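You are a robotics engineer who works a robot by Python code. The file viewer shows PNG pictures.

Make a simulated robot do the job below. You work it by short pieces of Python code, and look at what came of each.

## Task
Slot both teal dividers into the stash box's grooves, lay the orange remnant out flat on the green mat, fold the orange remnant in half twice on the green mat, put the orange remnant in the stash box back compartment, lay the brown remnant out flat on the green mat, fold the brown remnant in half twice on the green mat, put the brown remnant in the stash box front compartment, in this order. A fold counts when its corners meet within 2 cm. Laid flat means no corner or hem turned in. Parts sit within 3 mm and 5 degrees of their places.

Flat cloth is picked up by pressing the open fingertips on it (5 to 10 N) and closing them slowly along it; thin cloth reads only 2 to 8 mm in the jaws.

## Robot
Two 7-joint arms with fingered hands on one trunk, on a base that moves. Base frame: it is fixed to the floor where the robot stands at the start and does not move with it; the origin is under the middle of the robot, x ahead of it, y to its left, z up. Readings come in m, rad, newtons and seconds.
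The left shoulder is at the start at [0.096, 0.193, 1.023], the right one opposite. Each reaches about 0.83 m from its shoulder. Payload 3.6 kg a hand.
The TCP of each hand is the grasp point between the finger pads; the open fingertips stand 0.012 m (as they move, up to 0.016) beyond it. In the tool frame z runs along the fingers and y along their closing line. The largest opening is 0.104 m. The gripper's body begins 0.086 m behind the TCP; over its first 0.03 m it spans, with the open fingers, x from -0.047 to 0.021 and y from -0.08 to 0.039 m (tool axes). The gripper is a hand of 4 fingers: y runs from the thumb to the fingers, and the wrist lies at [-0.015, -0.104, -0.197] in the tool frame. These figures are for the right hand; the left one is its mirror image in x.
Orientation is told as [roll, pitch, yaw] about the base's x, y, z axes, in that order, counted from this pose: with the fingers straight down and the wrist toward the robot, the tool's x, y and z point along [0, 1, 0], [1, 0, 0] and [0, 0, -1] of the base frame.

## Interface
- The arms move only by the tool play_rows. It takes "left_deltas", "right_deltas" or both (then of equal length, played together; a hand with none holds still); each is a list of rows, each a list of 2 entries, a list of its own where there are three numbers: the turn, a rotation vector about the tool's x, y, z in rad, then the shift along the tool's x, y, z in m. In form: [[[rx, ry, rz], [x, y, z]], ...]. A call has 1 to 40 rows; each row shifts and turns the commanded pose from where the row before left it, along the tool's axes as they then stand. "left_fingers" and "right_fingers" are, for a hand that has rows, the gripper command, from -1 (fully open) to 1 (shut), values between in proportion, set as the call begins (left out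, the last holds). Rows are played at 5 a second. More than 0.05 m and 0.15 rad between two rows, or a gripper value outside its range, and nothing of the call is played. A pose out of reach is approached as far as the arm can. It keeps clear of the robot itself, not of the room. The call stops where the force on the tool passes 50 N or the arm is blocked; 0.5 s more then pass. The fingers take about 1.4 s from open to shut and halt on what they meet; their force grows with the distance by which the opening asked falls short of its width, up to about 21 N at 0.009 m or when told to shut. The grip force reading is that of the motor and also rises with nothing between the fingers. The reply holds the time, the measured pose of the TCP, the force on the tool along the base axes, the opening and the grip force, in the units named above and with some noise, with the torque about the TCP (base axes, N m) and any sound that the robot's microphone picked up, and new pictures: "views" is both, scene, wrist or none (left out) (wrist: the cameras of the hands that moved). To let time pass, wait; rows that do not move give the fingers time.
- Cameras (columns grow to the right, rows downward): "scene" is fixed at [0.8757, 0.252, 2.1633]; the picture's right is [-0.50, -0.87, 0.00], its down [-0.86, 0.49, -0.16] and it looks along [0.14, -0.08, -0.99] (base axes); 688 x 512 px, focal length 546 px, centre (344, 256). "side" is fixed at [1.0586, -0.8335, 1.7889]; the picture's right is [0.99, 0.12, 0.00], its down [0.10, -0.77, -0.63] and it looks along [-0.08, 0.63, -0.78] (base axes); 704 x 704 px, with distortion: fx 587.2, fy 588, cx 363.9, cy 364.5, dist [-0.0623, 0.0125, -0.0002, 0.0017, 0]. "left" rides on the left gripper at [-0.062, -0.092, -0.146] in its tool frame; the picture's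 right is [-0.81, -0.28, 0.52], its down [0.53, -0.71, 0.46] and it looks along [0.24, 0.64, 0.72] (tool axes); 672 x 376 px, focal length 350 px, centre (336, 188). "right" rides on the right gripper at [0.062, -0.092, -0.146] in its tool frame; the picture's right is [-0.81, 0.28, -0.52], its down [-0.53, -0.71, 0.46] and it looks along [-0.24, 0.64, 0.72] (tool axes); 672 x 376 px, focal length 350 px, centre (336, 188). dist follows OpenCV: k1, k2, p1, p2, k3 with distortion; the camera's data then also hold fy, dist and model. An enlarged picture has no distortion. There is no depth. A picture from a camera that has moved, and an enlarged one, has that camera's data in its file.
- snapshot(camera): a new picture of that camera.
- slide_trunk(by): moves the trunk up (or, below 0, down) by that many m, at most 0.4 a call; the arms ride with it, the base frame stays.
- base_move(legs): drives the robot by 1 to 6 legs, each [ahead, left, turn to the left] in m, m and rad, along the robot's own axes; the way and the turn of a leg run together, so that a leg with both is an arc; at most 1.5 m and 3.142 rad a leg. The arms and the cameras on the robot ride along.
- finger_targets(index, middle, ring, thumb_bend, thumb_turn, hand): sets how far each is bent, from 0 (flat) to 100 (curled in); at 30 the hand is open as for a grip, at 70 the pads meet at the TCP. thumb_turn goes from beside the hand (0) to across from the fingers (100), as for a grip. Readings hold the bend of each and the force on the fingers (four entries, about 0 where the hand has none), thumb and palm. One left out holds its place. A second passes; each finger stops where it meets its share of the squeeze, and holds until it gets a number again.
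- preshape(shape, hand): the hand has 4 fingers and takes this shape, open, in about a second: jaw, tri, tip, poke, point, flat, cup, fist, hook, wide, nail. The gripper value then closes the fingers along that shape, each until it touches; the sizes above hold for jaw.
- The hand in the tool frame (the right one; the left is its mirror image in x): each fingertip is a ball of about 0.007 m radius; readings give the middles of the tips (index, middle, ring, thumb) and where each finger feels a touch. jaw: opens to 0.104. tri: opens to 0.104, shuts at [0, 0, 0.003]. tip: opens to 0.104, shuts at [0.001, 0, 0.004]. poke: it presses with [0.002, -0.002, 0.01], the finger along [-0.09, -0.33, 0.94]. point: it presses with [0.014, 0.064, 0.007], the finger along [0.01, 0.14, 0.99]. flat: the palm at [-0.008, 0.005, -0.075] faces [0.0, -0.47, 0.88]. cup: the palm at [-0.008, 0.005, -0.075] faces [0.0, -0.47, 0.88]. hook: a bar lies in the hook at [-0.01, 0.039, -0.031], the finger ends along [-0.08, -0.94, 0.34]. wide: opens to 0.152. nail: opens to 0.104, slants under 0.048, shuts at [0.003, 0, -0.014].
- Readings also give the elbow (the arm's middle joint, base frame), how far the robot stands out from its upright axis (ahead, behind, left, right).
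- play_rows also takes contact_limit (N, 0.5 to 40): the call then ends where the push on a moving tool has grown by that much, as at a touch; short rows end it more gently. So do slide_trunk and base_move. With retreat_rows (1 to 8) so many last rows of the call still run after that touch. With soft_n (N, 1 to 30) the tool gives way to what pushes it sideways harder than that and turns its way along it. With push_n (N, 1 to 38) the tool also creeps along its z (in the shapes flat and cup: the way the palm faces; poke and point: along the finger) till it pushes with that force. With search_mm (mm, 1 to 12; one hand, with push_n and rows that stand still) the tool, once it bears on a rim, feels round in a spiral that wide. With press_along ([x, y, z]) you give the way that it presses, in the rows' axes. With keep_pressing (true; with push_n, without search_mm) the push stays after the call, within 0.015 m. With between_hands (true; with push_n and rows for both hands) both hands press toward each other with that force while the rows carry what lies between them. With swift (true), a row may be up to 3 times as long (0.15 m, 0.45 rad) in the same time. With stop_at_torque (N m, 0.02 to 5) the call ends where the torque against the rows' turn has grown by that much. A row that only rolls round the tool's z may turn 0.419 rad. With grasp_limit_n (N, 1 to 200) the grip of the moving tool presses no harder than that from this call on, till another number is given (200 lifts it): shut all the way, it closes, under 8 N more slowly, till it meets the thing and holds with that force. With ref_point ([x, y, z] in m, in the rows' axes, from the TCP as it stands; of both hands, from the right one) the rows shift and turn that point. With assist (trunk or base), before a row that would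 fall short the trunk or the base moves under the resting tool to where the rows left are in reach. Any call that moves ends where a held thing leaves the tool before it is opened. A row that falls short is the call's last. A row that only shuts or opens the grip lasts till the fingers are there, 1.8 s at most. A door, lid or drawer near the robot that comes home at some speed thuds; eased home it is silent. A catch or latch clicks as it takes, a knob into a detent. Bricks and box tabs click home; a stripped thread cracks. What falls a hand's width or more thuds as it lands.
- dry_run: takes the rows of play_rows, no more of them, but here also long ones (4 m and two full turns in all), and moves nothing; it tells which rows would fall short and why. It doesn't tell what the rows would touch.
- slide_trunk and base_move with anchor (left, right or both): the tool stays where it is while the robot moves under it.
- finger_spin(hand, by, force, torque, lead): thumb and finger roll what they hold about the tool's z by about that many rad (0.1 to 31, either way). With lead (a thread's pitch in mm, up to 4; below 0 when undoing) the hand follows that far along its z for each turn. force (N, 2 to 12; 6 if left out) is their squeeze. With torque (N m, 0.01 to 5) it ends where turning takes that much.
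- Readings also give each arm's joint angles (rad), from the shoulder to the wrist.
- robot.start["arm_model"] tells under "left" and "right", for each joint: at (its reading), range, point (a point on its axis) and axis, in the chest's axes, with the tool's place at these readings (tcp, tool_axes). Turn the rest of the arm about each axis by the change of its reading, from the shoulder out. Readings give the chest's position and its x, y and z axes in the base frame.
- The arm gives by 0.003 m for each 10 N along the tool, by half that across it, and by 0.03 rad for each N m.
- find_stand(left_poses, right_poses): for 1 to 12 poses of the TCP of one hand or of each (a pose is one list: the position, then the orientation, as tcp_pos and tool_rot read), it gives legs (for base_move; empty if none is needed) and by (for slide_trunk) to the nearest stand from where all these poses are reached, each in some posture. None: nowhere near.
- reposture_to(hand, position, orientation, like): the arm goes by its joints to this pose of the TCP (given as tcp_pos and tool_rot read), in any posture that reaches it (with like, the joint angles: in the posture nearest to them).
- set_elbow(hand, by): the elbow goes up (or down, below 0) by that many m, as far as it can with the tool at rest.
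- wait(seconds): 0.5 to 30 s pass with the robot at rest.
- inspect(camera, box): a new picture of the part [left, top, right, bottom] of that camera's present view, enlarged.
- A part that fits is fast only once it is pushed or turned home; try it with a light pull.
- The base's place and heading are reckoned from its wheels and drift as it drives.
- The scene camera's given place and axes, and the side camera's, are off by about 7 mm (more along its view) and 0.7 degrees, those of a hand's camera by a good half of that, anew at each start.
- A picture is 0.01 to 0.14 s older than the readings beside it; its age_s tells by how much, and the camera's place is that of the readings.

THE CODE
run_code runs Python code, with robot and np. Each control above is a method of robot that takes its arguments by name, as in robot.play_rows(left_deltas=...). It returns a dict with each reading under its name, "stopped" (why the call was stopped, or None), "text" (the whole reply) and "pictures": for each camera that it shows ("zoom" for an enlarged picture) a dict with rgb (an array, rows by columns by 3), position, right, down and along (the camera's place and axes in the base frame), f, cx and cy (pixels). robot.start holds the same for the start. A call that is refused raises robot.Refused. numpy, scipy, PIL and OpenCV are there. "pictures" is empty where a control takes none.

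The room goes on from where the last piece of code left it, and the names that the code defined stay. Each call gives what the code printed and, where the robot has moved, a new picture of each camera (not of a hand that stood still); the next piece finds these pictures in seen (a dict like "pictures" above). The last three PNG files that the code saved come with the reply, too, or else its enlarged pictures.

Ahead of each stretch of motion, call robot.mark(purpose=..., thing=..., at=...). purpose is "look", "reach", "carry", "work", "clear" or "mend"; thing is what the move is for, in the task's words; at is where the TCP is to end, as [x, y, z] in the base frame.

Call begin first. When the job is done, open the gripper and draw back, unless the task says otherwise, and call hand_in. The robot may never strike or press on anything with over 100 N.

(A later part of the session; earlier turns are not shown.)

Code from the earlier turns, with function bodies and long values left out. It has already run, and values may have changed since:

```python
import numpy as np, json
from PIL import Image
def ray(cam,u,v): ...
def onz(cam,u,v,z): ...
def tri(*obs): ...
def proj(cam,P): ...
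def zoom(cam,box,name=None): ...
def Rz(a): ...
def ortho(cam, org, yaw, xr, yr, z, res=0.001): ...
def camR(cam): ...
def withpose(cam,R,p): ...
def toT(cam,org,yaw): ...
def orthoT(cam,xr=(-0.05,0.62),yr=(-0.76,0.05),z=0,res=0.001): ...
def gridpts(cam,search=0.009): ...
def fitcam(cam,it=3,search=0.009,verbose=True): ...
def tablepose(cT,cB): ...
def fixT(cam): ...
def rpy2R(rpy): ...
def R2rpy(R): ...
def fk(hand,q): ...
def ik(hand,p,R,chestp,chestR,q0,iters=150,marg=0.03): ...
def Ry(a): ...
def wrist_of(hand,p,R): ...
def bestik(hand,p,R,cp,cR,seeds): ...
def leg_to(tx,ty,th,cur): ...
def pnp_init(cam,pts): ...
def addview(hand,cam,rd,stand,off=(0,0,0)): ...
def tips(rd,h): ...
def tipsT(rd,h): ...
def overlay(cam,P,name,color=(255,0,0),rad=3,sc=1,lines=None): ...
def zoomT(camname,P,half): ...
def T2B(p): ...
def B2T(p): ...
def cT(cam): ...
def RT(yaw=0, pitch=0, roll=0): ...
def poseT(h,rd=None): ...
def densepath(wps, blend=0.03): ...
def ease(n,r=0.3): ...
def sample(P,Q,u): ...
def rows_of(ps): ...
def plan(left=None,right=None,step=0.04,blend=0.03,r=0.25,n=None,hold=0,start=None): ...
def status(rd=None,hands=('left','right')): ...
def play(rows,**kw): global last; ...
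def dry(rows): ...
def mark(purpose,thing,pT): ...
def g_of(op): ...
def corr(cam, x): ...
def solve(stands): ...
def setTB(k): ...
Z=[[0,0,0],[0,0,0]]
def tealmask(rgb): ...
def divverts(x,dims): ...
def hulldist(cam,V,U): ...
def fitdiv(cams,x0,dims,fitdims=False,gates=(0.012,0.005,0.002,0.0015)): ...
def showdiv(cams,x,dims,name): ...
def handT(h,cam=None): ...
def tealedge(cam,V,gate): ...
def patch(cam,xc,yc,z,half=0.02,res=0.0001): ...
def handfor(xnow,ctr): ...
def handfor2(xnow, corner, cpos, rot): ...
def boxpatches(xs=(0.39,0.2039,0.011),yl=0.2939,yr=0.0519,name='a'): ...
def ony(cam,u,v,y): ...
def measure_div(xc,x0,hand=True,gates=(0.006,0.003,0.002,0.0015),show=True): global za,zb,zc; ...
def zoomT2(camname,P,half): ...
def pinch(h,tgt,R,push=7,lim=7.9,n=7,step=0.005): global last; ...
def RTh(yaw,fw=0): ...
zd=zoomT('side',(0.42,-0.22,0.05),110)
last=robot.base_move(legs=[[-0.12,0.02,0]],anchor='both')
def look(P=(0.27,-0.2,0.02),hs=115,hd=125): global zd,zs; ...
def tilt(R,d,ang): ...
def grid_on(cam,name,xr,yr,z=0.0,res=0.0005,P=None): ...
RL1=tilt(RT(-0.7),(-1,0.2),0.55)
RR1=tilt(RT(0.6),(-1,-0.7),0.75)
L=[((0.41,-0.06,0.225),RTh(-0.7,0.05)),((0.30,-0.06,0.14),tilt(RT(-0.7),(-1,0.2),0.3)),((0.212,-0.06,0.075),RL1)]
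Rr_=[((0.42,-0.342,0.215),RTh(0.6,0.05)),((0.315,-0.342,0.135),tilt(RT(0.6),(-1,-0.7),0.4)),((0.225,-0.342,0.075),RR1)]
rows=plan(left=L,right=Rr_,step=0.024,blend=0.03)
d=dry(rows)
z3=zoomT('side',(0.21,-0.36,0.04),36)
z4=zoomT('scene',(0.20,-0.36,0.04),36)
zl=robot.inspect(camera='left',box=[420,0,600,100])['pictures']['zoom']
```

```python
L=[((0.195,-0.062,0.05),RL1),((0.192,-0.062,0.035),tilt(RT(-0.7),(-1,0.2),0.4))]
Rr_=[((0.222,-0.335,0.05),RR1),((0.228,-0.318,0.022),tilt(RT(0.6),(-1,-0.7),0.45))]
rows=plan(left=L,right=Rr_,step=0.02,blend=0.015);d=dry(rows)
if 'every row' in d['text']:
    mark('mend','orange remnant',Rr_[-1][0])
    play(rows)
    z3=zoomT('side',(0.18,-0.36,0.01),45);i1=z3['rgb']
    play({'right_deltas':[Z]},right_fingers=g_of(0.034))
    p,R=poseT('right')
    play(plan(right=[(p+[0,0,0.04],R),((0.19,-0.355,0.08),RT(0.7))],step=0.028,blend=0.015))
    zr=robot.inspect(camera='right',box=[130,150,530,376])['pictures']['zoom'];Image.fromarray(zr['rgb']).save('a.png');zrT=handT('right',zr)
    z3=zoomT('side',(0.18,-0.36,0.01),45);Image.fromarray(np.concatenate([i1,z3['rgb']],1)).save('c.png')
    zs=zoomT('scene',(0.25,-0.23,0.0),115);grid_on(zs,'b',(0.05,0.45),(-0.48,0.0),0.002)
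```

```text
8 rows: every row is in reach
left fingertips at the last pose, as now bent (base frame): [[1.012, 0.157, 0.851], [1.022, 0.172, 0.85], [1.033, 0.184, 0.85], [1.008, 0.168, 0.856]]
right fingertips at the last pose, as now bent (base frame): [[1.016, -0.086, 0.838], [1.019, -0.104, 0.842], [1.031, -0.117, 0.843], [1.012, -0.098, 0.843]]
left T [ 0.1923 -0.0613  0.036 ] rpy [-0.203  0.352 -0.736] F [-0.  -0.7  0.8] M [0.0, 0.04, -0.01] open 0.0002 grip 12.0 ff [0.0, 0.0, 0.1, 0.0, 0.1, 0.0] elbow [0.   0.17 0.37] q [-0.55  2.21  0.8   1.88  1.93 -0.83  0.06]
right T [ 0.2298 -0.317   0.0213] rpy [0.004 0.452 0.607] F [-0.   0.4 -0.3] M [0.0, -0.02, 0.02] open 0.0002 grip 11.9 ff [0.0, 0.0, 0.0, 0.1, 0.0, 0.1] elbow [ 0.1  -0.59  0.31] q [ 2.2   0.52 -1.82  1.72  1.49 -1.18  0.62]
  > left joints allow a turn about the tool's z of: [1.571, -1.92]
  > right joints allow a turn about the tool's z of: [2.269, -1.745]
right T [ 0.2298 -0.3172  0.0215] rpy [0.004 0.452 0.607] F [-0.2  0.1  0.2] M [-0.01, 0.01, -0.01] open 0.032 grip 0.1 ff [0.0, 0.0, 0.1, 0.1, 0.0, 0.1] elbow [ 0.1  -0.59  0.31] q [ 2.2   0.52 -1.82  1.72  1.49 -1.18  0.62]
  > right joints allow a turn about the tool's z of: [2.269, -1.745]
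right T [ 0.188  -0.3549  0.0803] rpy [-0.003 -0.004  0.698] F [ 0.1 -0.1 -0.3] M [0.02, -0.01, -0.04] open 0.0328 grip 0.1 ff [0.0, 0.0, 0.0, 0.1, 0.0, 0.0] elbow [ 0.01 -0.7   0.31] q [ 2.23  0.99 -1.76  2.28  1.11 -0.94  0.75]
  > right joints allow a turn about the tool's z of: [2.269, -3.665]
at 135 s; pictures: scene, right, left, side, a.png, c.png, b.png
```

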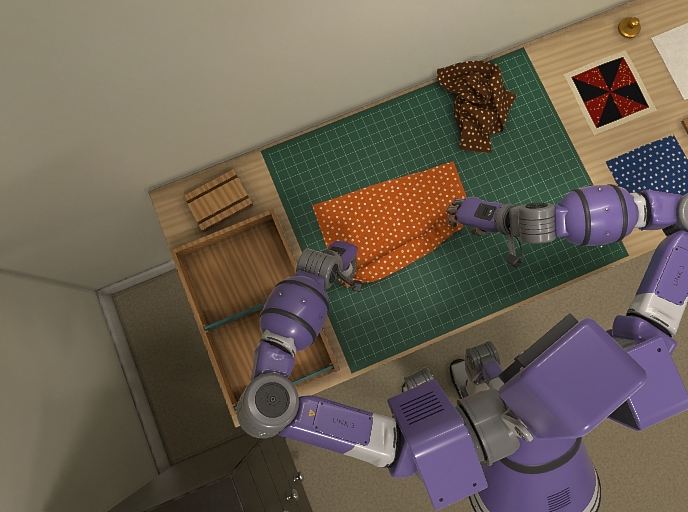

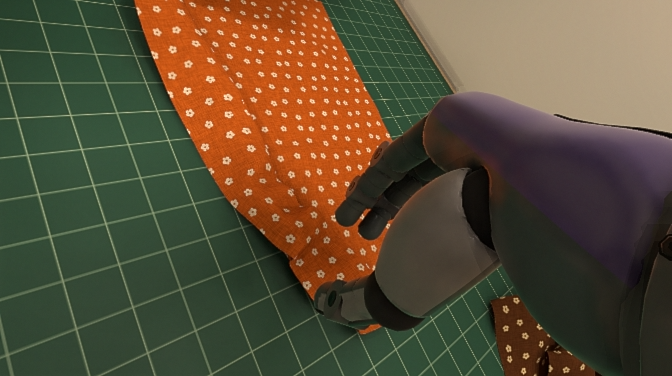

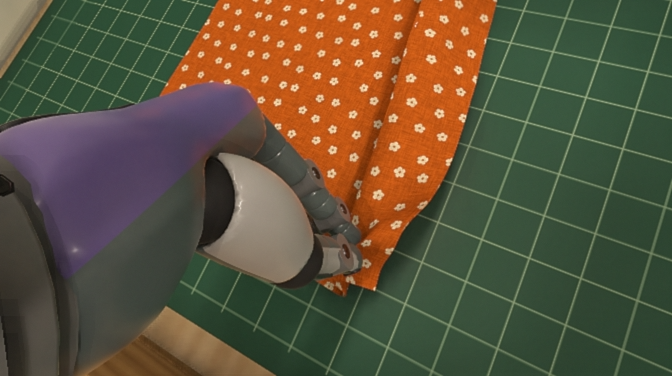

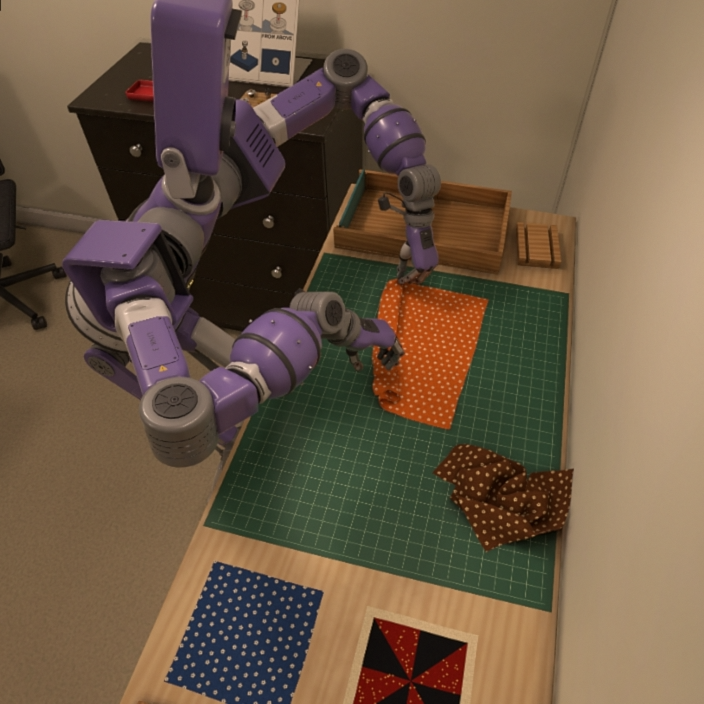

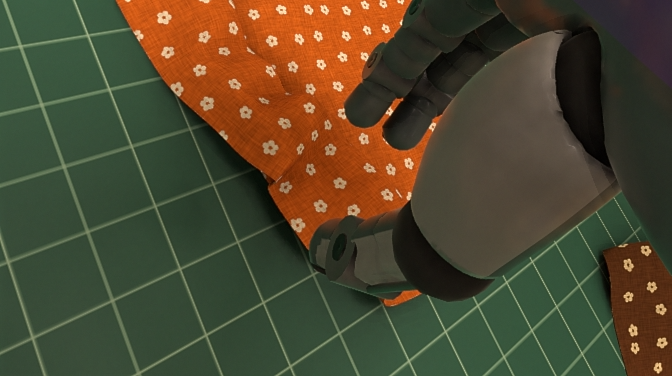

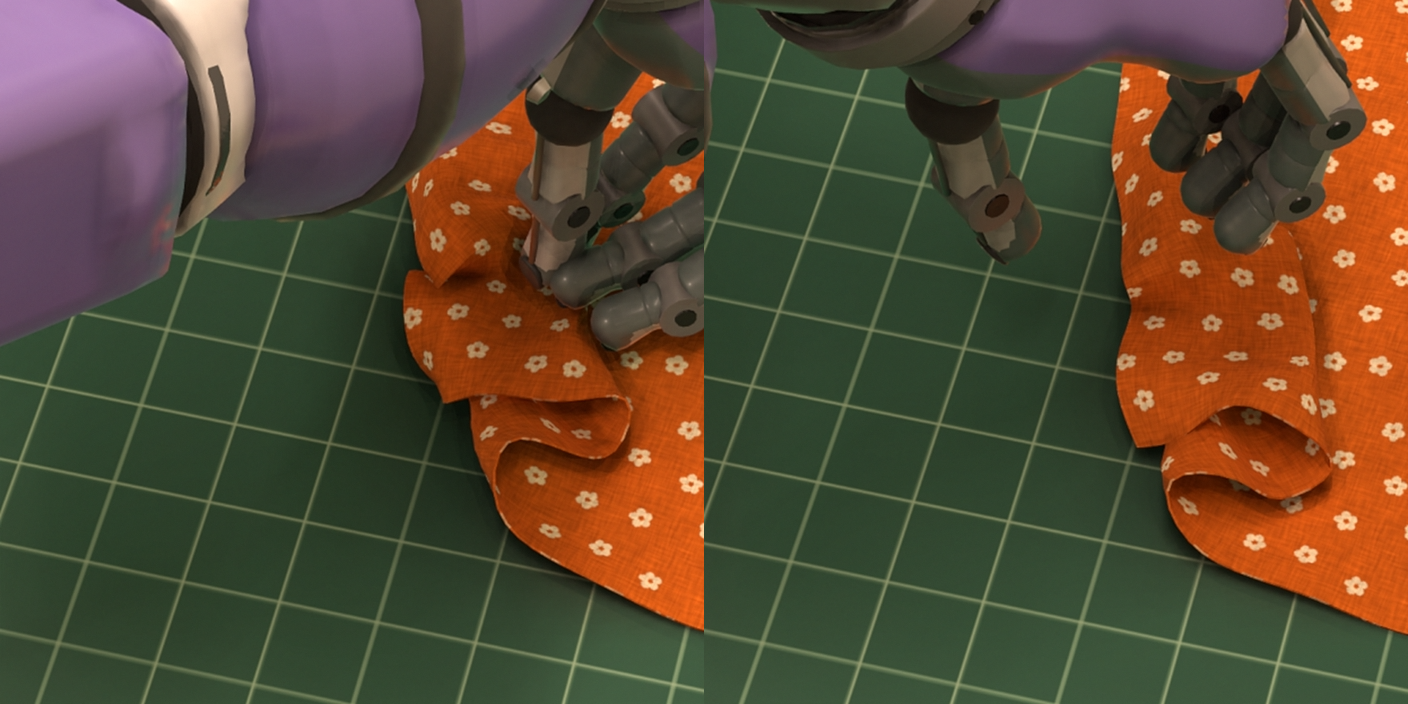

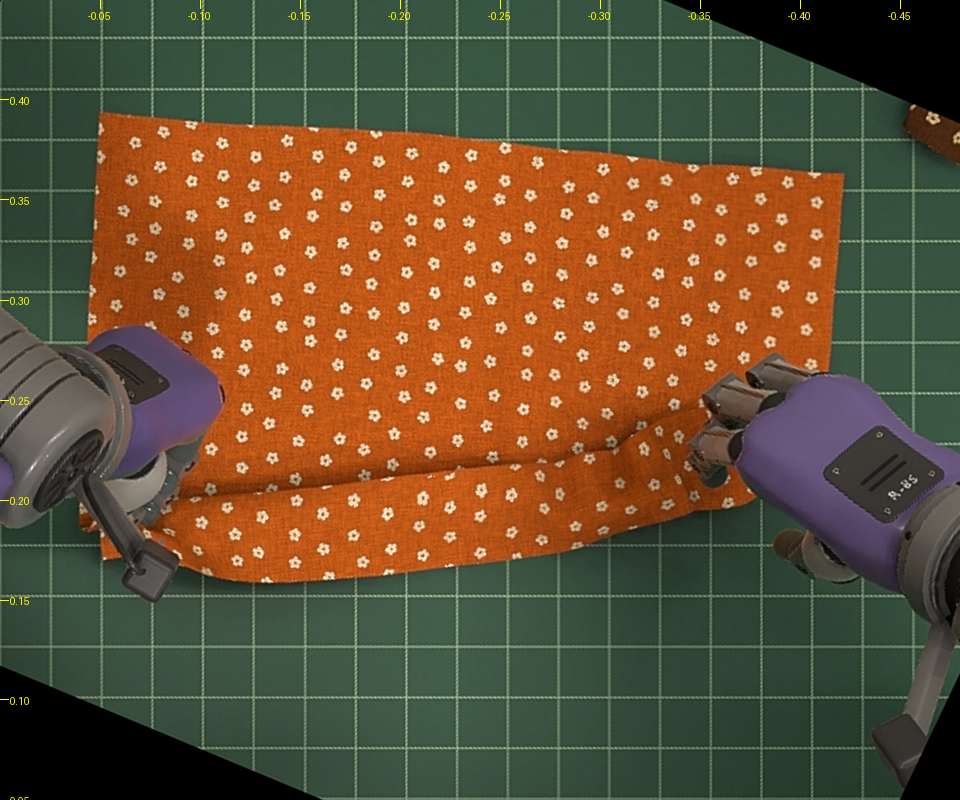

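```python
print('tip',onz(z3,432,447,0.002),onz(z3,432,447,0.008))
print('low fold',onz(z3,463,490,0.006),'z-fold back',onz(z3,628,460,0.015),'hem',onz(z3,412,375,0.004),onz(z3,425,300,0.004))
print(tri((zrT,270,186),(z3,425,300)),tri((zrT,297,224),(z3,422,361)),tri((zrT,285,187),(z3,448,322)),tri((zrT,320,206),(z3,469,356)))
zq=zoomT('side',(0.21,-0.375,0.005),24);Image.fromarray(zq['rgb']).save('b.png')
zl=robot.inspect(camera='right',box=[270,235,450,345])['pictures']['zoom'];Image.fromarray(zl['rgb']).save('a.png')
```

```text
tip [ 0.2042 -0.3771  0.002 ] [ 0.2052 -0.3813  0.008 ]
low fold [ 0.2157 -0.3911  0.006 ] z-fold back [ 0.2557 -0.378   0.015 ] hem [ 0.194  -0.3573  0.004 ] [ 0.1915 -0.3325  0.004 ]
(array([ 0.1936, -0.3413,  0.0158]), [0.0, 0.0]) (array([ 0.1976, -0.3599,  0.0152]), [0.0004, 0.0004]) (array([ 0.2009, -0.3442,  0.013 ]), [0.0006, 0.0006]) (array([ 0.2095, -0.3575,  0.018 ]), [0.0004, 0.0004])
at 135 s; pictures: b.png, a.png
```

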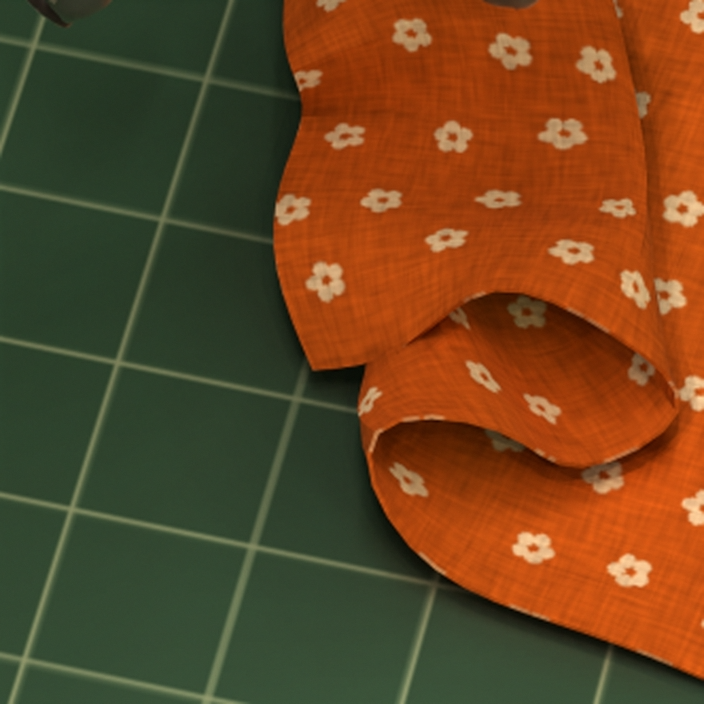

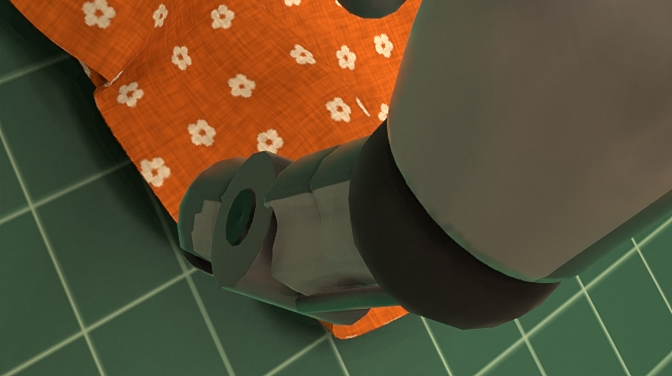

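```python
Rd=tilt(RT(0.15),(-1,0),0.22)
ft=np.array(last['right_fingertips']);mid=(ft[0]+ft[1])/2
c0=np.array([0.2035,-0.361,0.007]);tp=c0-Rd@mid
c1=np.array([0.105,-0.384,0.007]);tp1=c1-Rd@mid
print(tp,tp1,[(tp+Rd@f).round(3) for f in ft])
rows=plan(right=[(tp+[-0.002,0,0.04],Rd),(tp+[0,0,0.02],Rd),(tp,Rd),(tp1,Rd)],step=0.025,blend=0);d=dry(rows)
if 'every row' in d['text']:
    mark('mend','orange remnant',tp)
    play(plan(right=[(tp+[-0.002,0,0.04],Rd),(tp+[0,0,0.018],Rd)],step=0.025,blend=0.01))
    play(plan(right=[(tp+[0,0,-0.006],Rd)],step=0.005,r=0),contact_limit=3)
    zq=zoomT('side',(0.2,-0.365,0.005),30);Image.fromarray(zq['rgb']).save('b.png')
```

```text
[ 0.1806 -0.3624  0.016 ] [ 0.0821 -0.3854  0.016 ] [array([ 0.202, -0.353,  0.007]), array([ 0.205, -0.369,  0.007]), array([ 0.209, -0.387,  0.009]), array([ 0.156, -0.366,  0.019])]
17 rows: right hand would fall short: row 16, 17 (row 16: joint 4 at its end (1 is at the shoulder); short by 0.01 m and 0.0 rad; the last pose is in reach with the trunk moved by 0.05 m; with assist the robot looks for a place from which the rows are in reach)
right fingertips at the last pose, as now bent (base frame): [[0.888, -0.135, 0.828], [0.888, -0.152, 0.828], [0.89, -0.169, 0.831], [0.84, -0.143, 0.84]]
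at 135 s; pictures: scene, side
```

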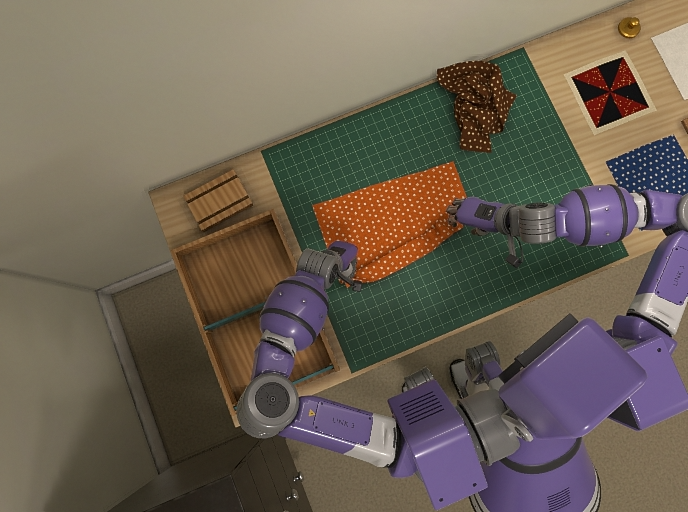

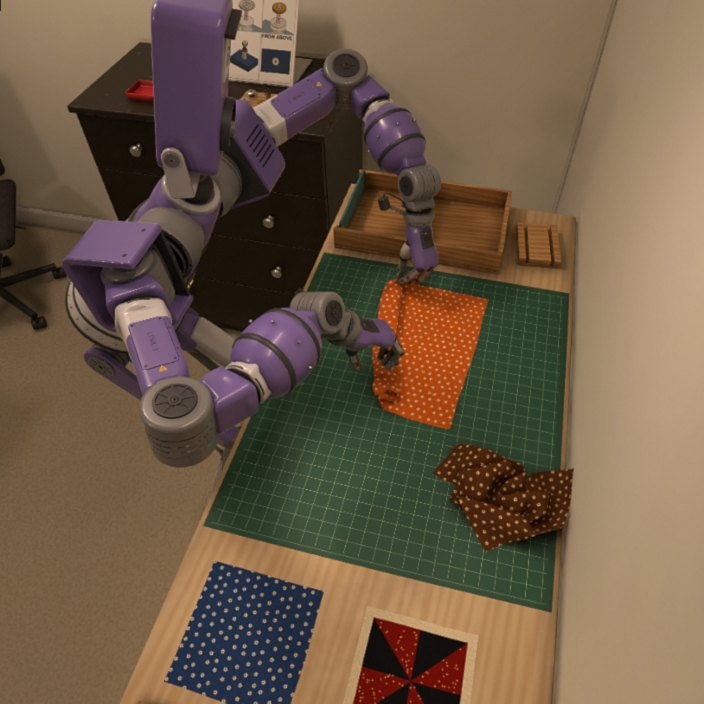

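```python
Rd1=tilt(RT(0.15),(-1,0),0.36);tp1=c1-Rd1@mid
rows=plan(right=[(tp+[-0.002,0,0.04],Rd),(tp+[0,0,0.02],Rd),(tp,Rd),(tp1,Rd1)],step=0.025,blend=0);d=dry(rows)
if 'every row' in d['text']:
    mark('mend','orange remnant',tp)
    play(plan(right=[(tp+[-0.002,0,0.04],Rd),(tp+[0,0,0.018],Rd)],step=0.025,blend=0.01))
    play(plan(right=[(tp+[0,0,-0.006],Rd)],step=0.005,r=0),contact_limit=3)
    zq=zoomT('side',(0.2,-0.365,0.005),30);Image.fromarray(zq['rgb']).save('b.png')
```

```text
17 rows: every row is in reach
right fingertips at the last pose, as now bent (base frame): [[0.888, -0.135, 0.828], [0.888, -0.152, 0.827], [0.891, -0.169, 0.83], [0.842, -0.143, 0.846]]
right T [ 0.1788 -0.3622  0.0352] rpy [0.033 0.223 0.159] F [-0.5 -0.4 -0.1] M [-0.01, 0.02, 0.0] open 0.0328 grip 0.0 ff [0.0, 0.1, 0.0, 0.1, 0.1, 0.0] elbow [ 0.05 -0.67  0.3 ] q [ 2.19  0.83 -1.8   2.22  1.08 -1.25  1.35]
  > right joints allow a turn about the tool's z of: [1.92, -3.84]
STOPPED: stopped in row 6 (right hand): the force on the tool changed by as much as was asked; the commanded pose now lies on the row's line, as far along as the tool got
right T [ 0.1818 -0.3614  0.0182] rpy [0.034 0.22  0.155] F [ 0.  -0.8  2. ] M [-0.02, -0.02, -0.03] open 0.0335 grip 0.1 ff [0.1, 0.0, 0.1, 0.0, 0.0, 0.1] elbow [ 0.05 -0.67  0.29] q [ 2.14  0.83 -1.81  2.2   1.03 -1.23  1.36]
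  > right joints allow a turn about the tool's z of: [1.92, -3.84]
  > stopped in row 6 (right hand): the force on the tool changed by as much as was asked; the commanded pose now lies on the row's line, as far along as the tool got
at 139 s; pictures: scene, right, side, b.png
```

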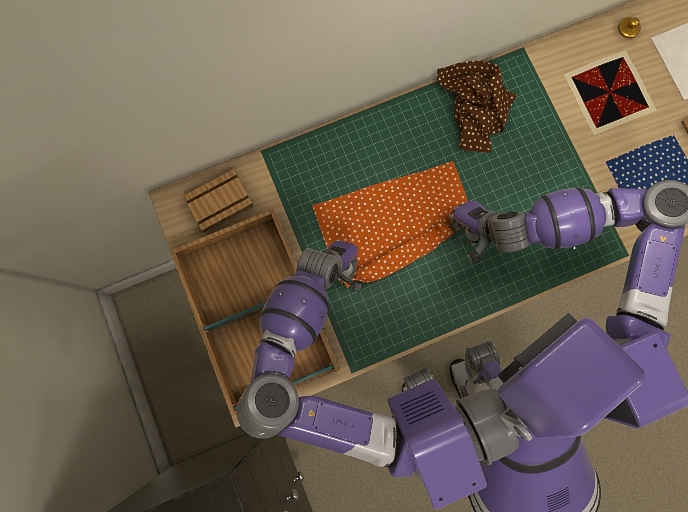

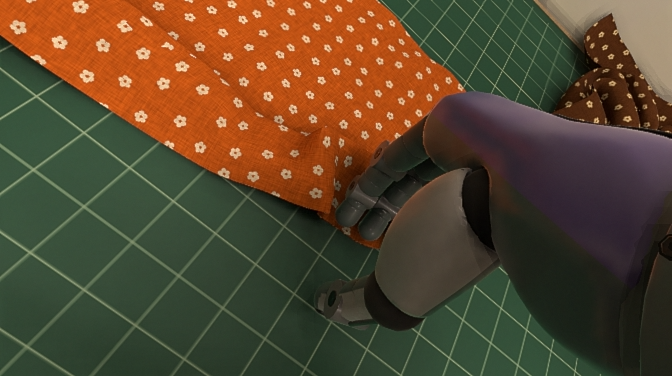

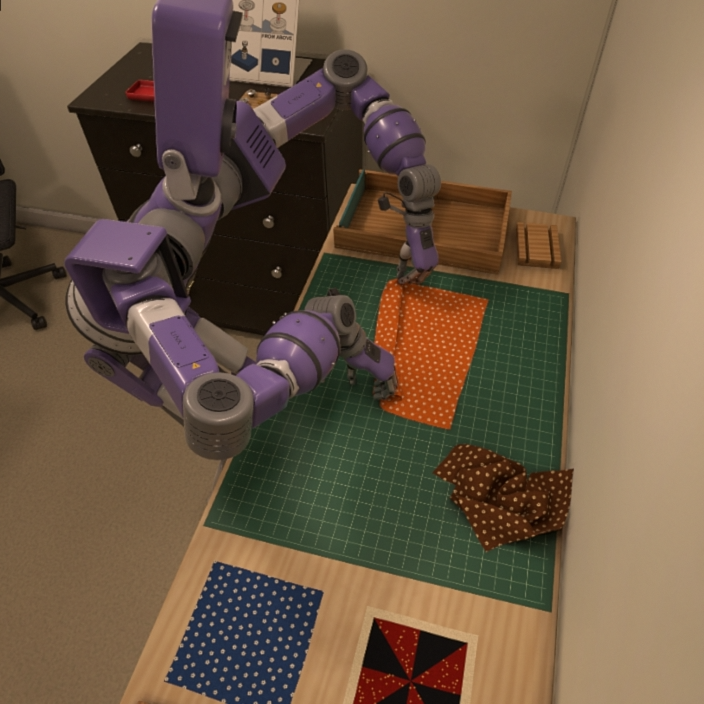

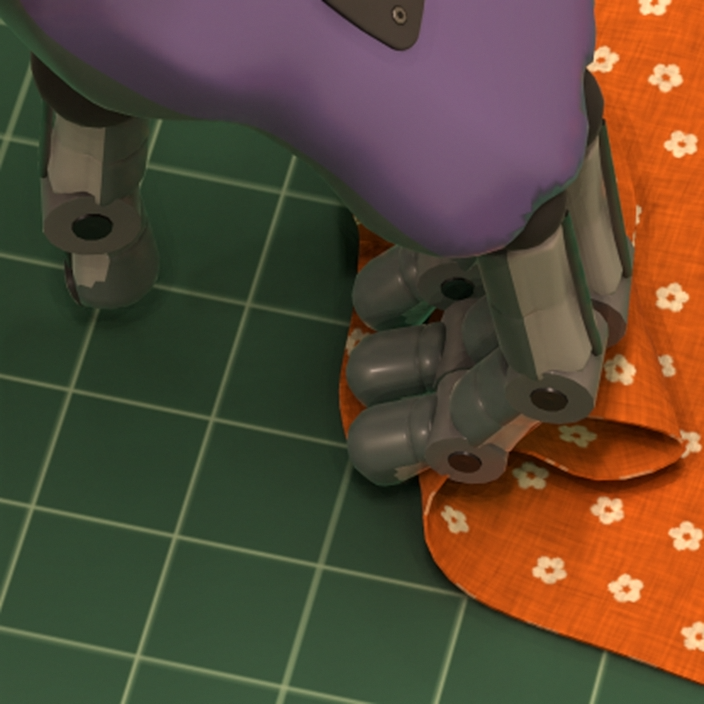

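```python
p,R=poseT('right');c_now=p+R@mid
tp1=np.array([0.108,-0.386,c_now[2]])-Rd1@mid
mark('mend','orange remnant',tp1)
rows=plan(right=[(tp1,Rd1)],step=0.012)
play(rows,push_n=4,press_along=(R.T@np.array([0,0,-1.])).tolist())
def lookflat(name='b',xr=(0.03,0.45),yr=(-0.48,0.02),P=None):
    global zs,zd
    c=((xr[0]+xr[1])/2,(yr[0]+yr[1])/2,0)
    zs=zoomT('scene',c,125);grid_on(zs,name,xr,yr,0.002,P=P)
    zd=zoomT('side',c,125);Image.fromarray(zd['rgb']).save('a.png')
lookflat()
```

```text
right T [ 0.0858 -0.3875  0.0188] rpy [0.054 0.347 0.159] F [-0.4  0.6  2.4] M [0.04, -0.05, -0.02] open 0.0342 grip 0.1 ff [0.0, 0.0, 0.0, 0.1, 0.0, 0.1] elbow [ 0.01 -0.7   0.29] q [ 2.12  0.99 -1.8   2.47  1.09 -1.32  1.42]
  > right joints allow a turn about the tool's z of: [2.269, -4.189]
at 141 s; pictures: scene, right, side, b.png, a.png
```

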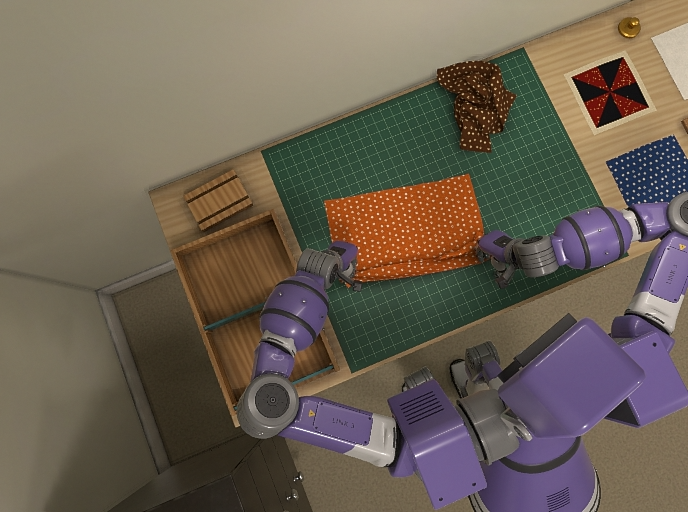

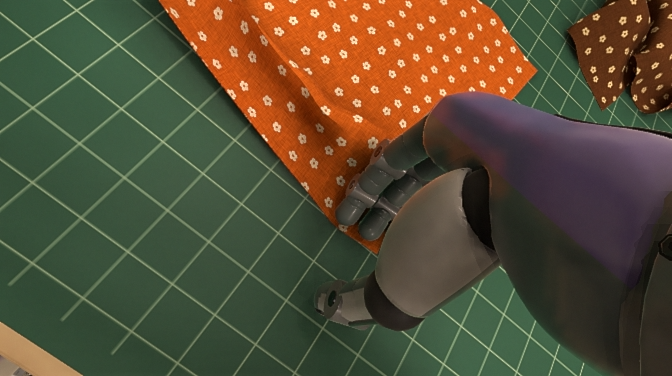

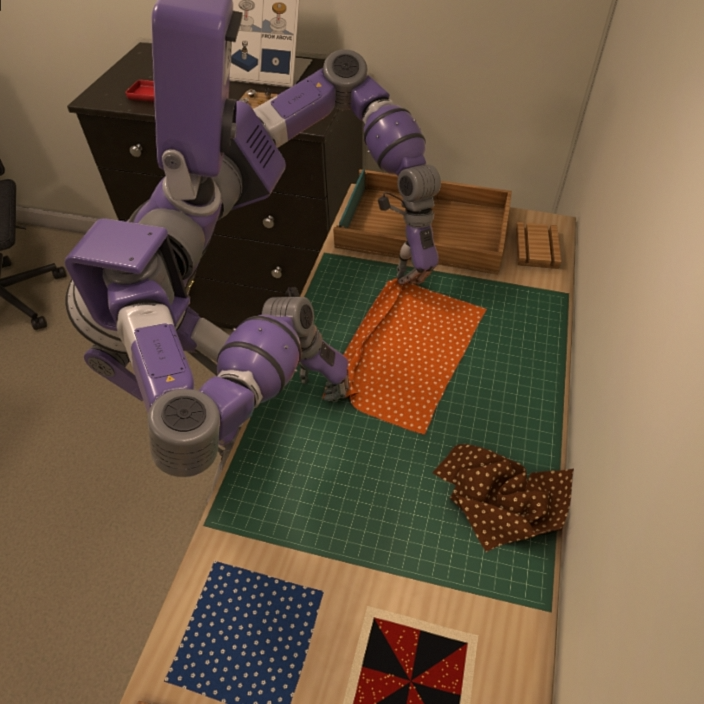

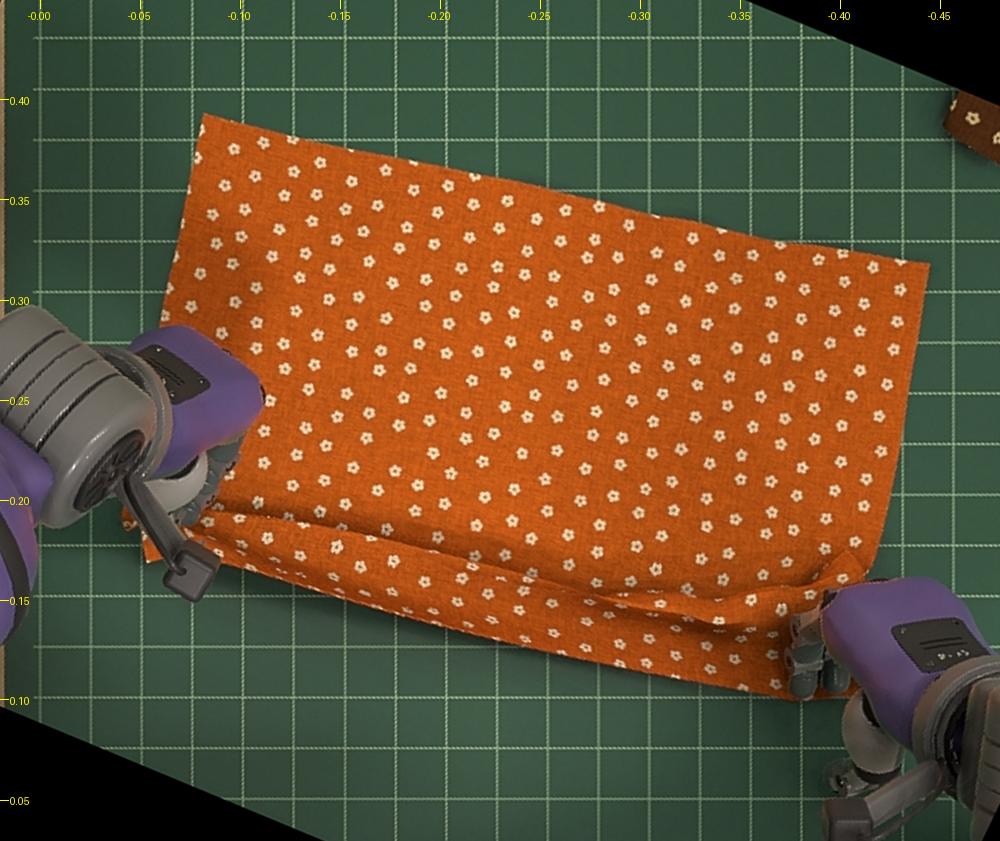

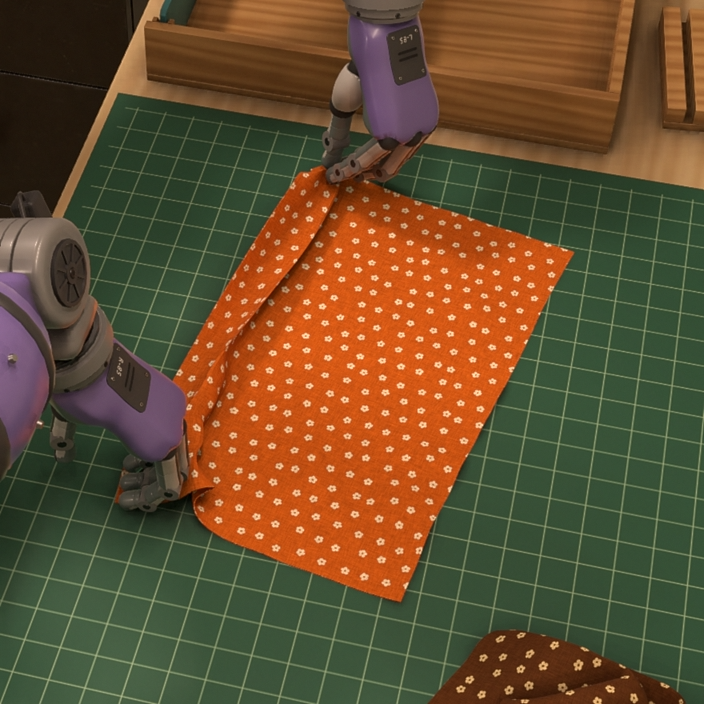

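```python
status()
import inspect as _i
lookflat('x',(0.0,0.5),(-0.55,0.02))
```

```text
left T [ 0.1923 -0.0618  0.0364] rpy [-0.206  0.353 -0.735] F [-1.  -0.6 -0.5] M [-0.03, -0.01, -0.01] open 0.0002 grip 12.1 ff [0.0, 0.1, 0.0, 0.0, 0.0, 0.1] elbow [0.   0.17 0.37] q [-0.55  2.21  0.8   1.88  1.93 -0.83  0.06]
right T [ 0.0858 -0.3875  0.0188] rpy [0.054 0.347 0.159] F [-0.4  0.6  2.4] M [0.04, -0.05, -0.02] open 0.0342 grip 0.1 ff [0.0, 0.0, 0.0, 0.1, 0.0, 0.1] elbow [ 0.01 -0.7   0.29] q [ 2.12  0.99 -1.8   2.47  1.09 -1.32  1.42]
  > right joints allow a turn about the tool's z of: [2.269, -4.189]
at 141 s; pictures: x.png, a.png
```

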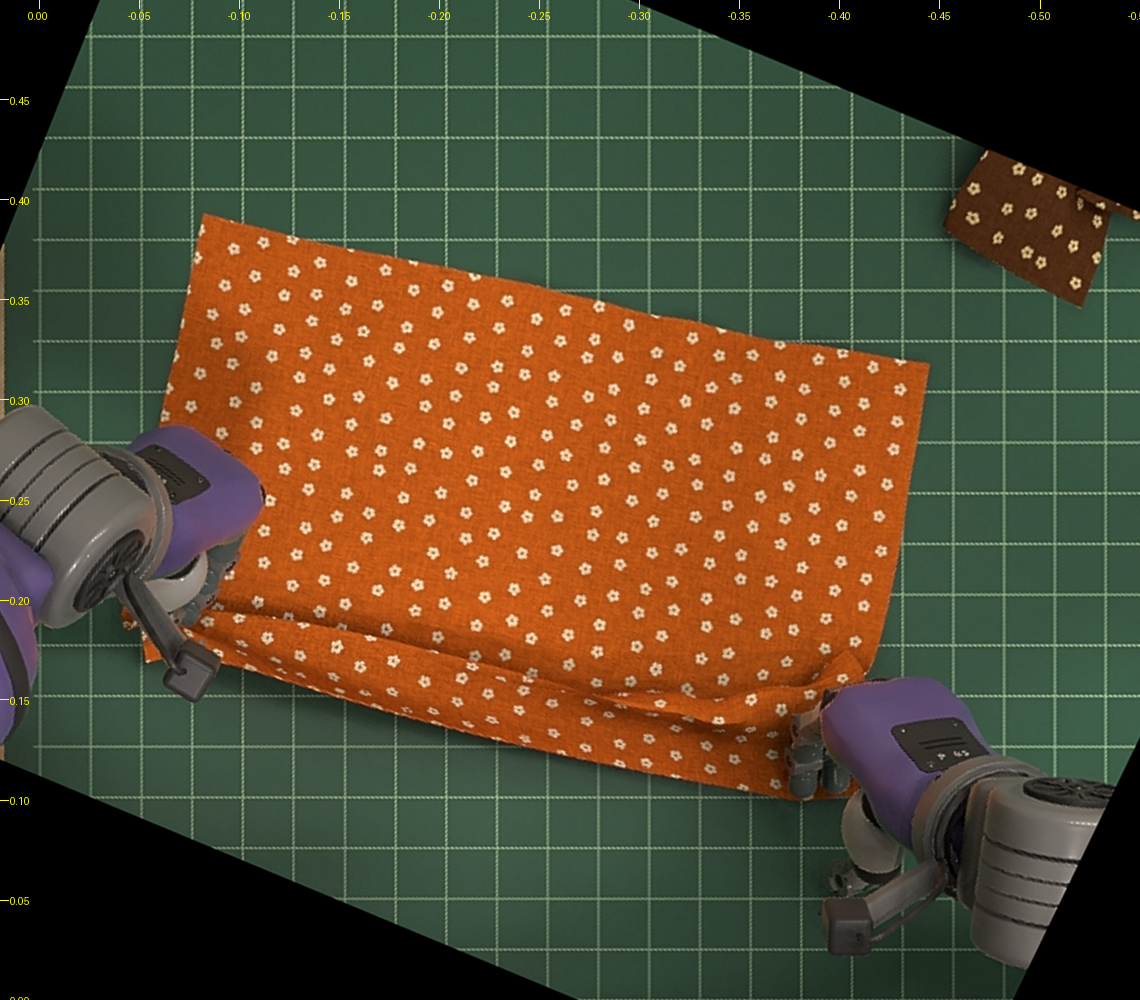

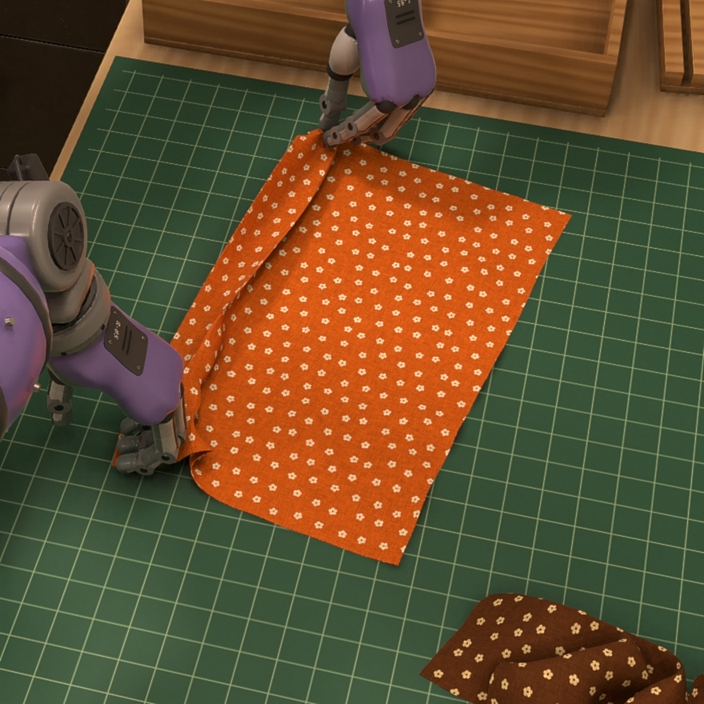

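```python
z1=zoomT('side',(0.14,-0.39,0.01),45);Image.fromarray(z1['rgb']).save('a.png')
z2=zoomT('side',(0.19,-0.07,0.02),45);Image.fromarray(z2['rgb']).save('b.png')
cr=handT('right');cl=handT('left')
Image.fromarray(np.vstack([cl['rgb'],cr['rgb']])).resize((1344,1504)).save('c.png')
print(tipsT(last,'left'),tipsT(last,'right'))
```

```text
[[ 0.1906 -0.0704  0.0317]
 [ 0.1991 -0.0544  0.0299]
 [ 0.2085 -0.0406  0.0305]
 [ 0.1861 -0.0587  0.0362]] [[ 0.1061 -0.3784  0.0074]
 [ 0.1085 -0.3939  0.0065]
 [ 0.1128 -0.4117  0.0087]
 [ 0.0617 -0.3911  0.0251]]
at 141 s; pictures: a.png, b.png, c.png
```

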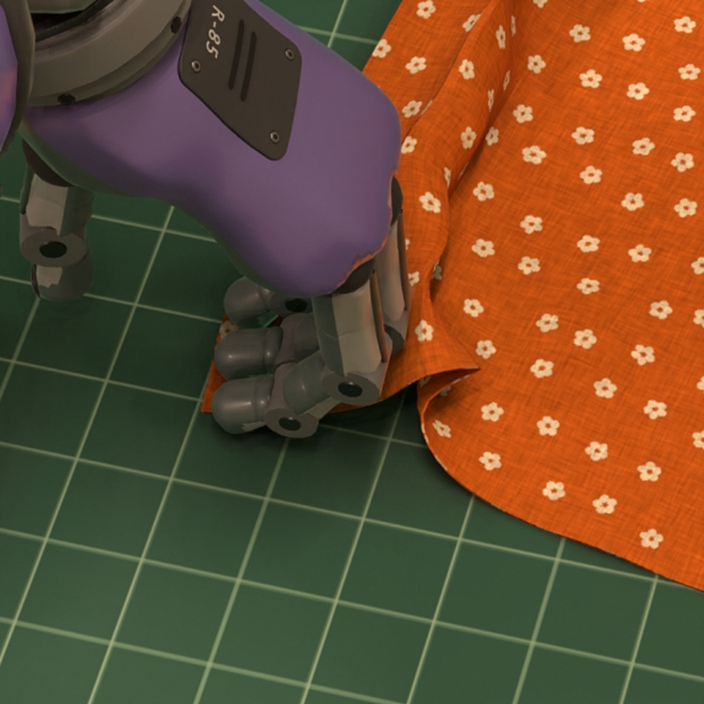

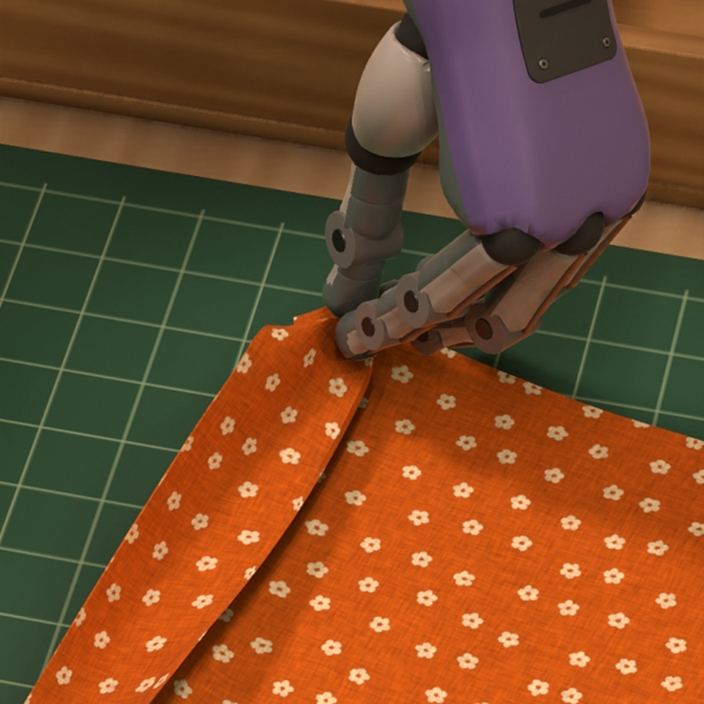

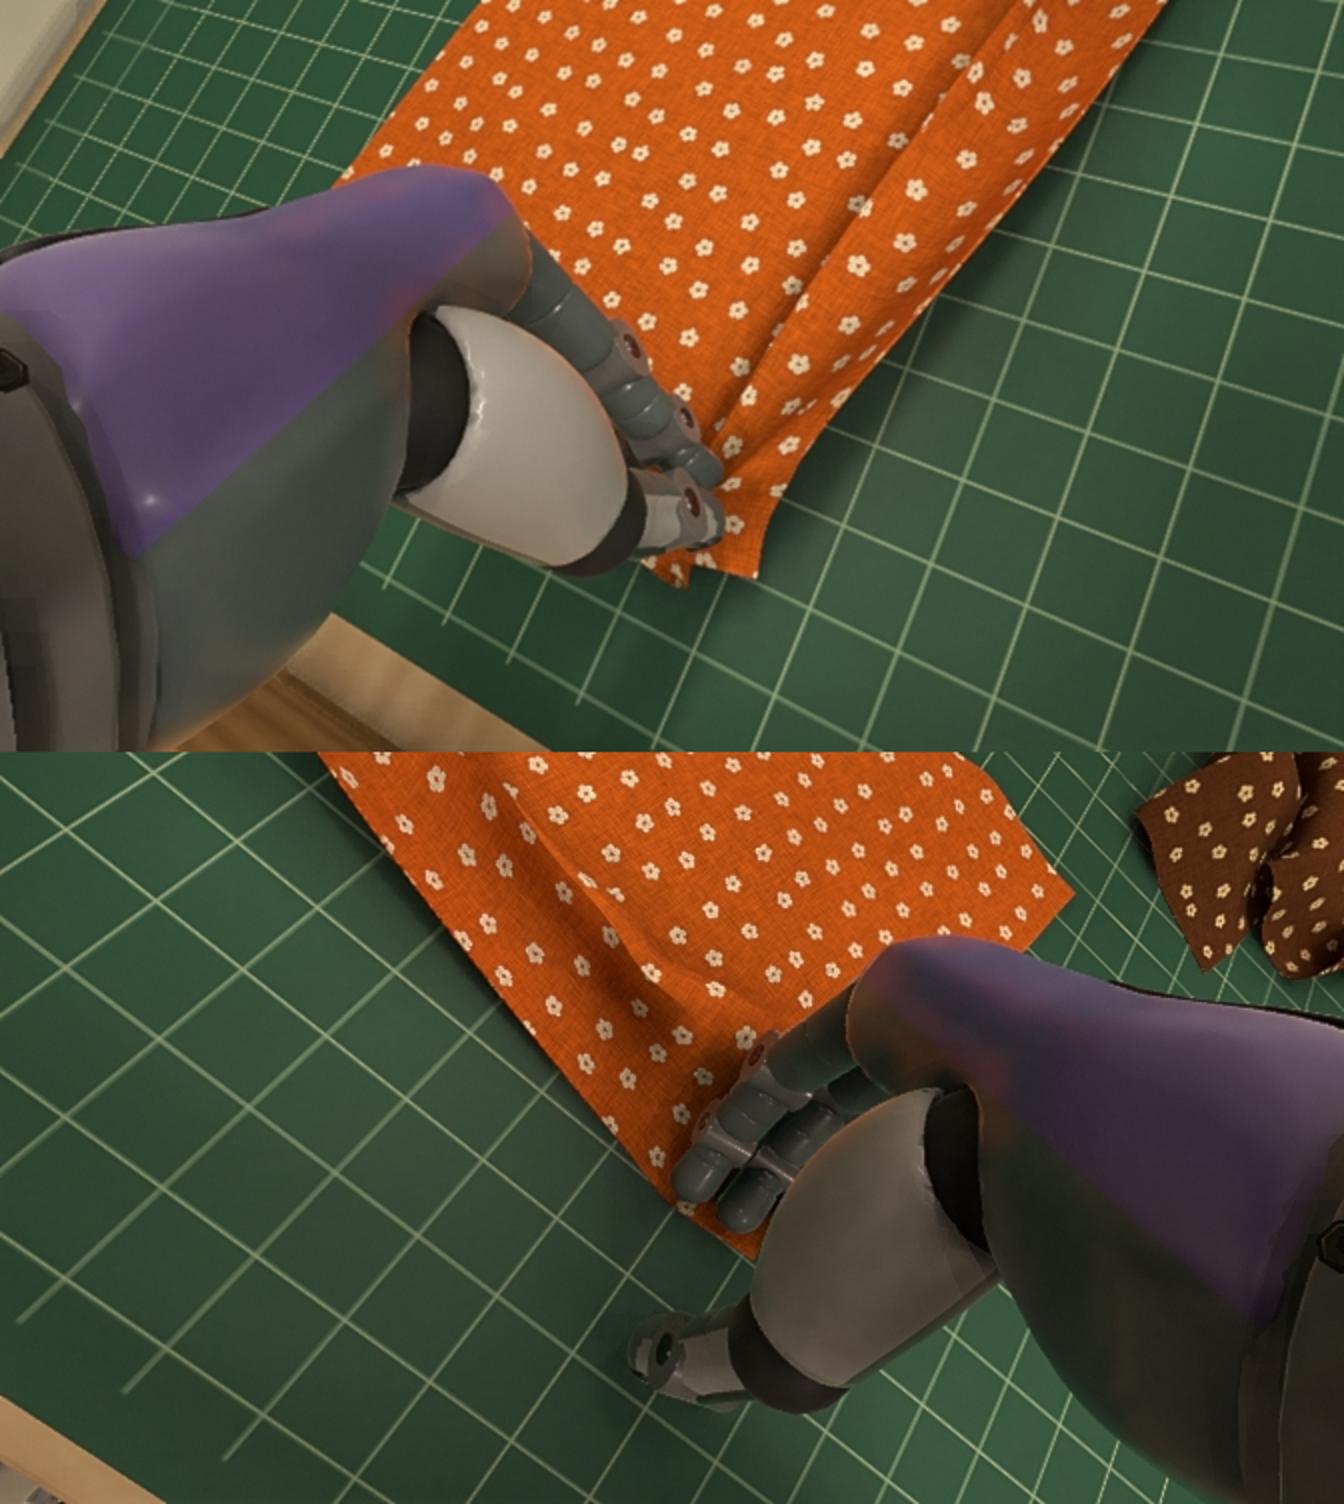

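```python
tipC=onz(z1,202,411,0.001);print(tipC)
d=np.array([np.cos(0.68),np.sin(0.68)])
tC=tipC[:2]+0.026*d;print(tC)
RC=RT(0.85)
p0,R0=poseT('right')
rows=plan(right=[(p0+[0.003,0,0.016],R0),((tC[0],tC[1],0.034),RC),((tC[0],tC[1],0.024),RC)],step=0.03,blend=0.01)
dd=dry(rows)
st={'right':(np.array([tC[0],tC[1],0.024]),RC)}
if 'every row' in dd['text']:
    mark('reach','orange remnant',(tC[0],tC[1],0.013))
    play(rows,right_fingers=g_of(0.027))
    print(tipsT(last,'right'))
    z1=zoomT('side',(0.12,-0.39,0.01),45);Image.fromarray(z1['rgb']).save('a.png')
    cr=handT('right');Image.fromarray(cr['rgb']).resize((1344,752)).save('c.png')
```

```text
[ 0.1033 -0.4102  0.001 ]
[ 0.1235 -0.3939]
12 rows: every row is in reach
right fingertips at the last pose, as now bent (base frame): [[0.92, -0.135, 0.84], [0.931, -0.148, 0.84], [0.943, -0.16, 0.844], [0.887, -0.172, 0.841]]
right T [ 0.1233 -0.3947  0.0242] rpy [0.    0.    0.844] F [0.7 0.1 0.3] M [-0.01, -0.02, 0.0] open 0.0257 grip 0.1 ff [0.0, 0.0, 0.0, 0.0, 0.0, 0.1] elbow [-0.06 -0.74  0.28] q [ 2.11  1.23 -1.86  2.44  1.01 -0.8   0.55]
  > right joints allow a turn about the tool's z of: [0.175, -3.665]
[[ 0.1328 -0.3765  0.0203]
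 [ 0.1446 -0.3868  0.0206]
 [ 0.1583 -0.398   0.0239]
 [ 0.1085 -0.411   0.0211]]
at 144 s; pictures: scene, right, side, a.png, c.png
```

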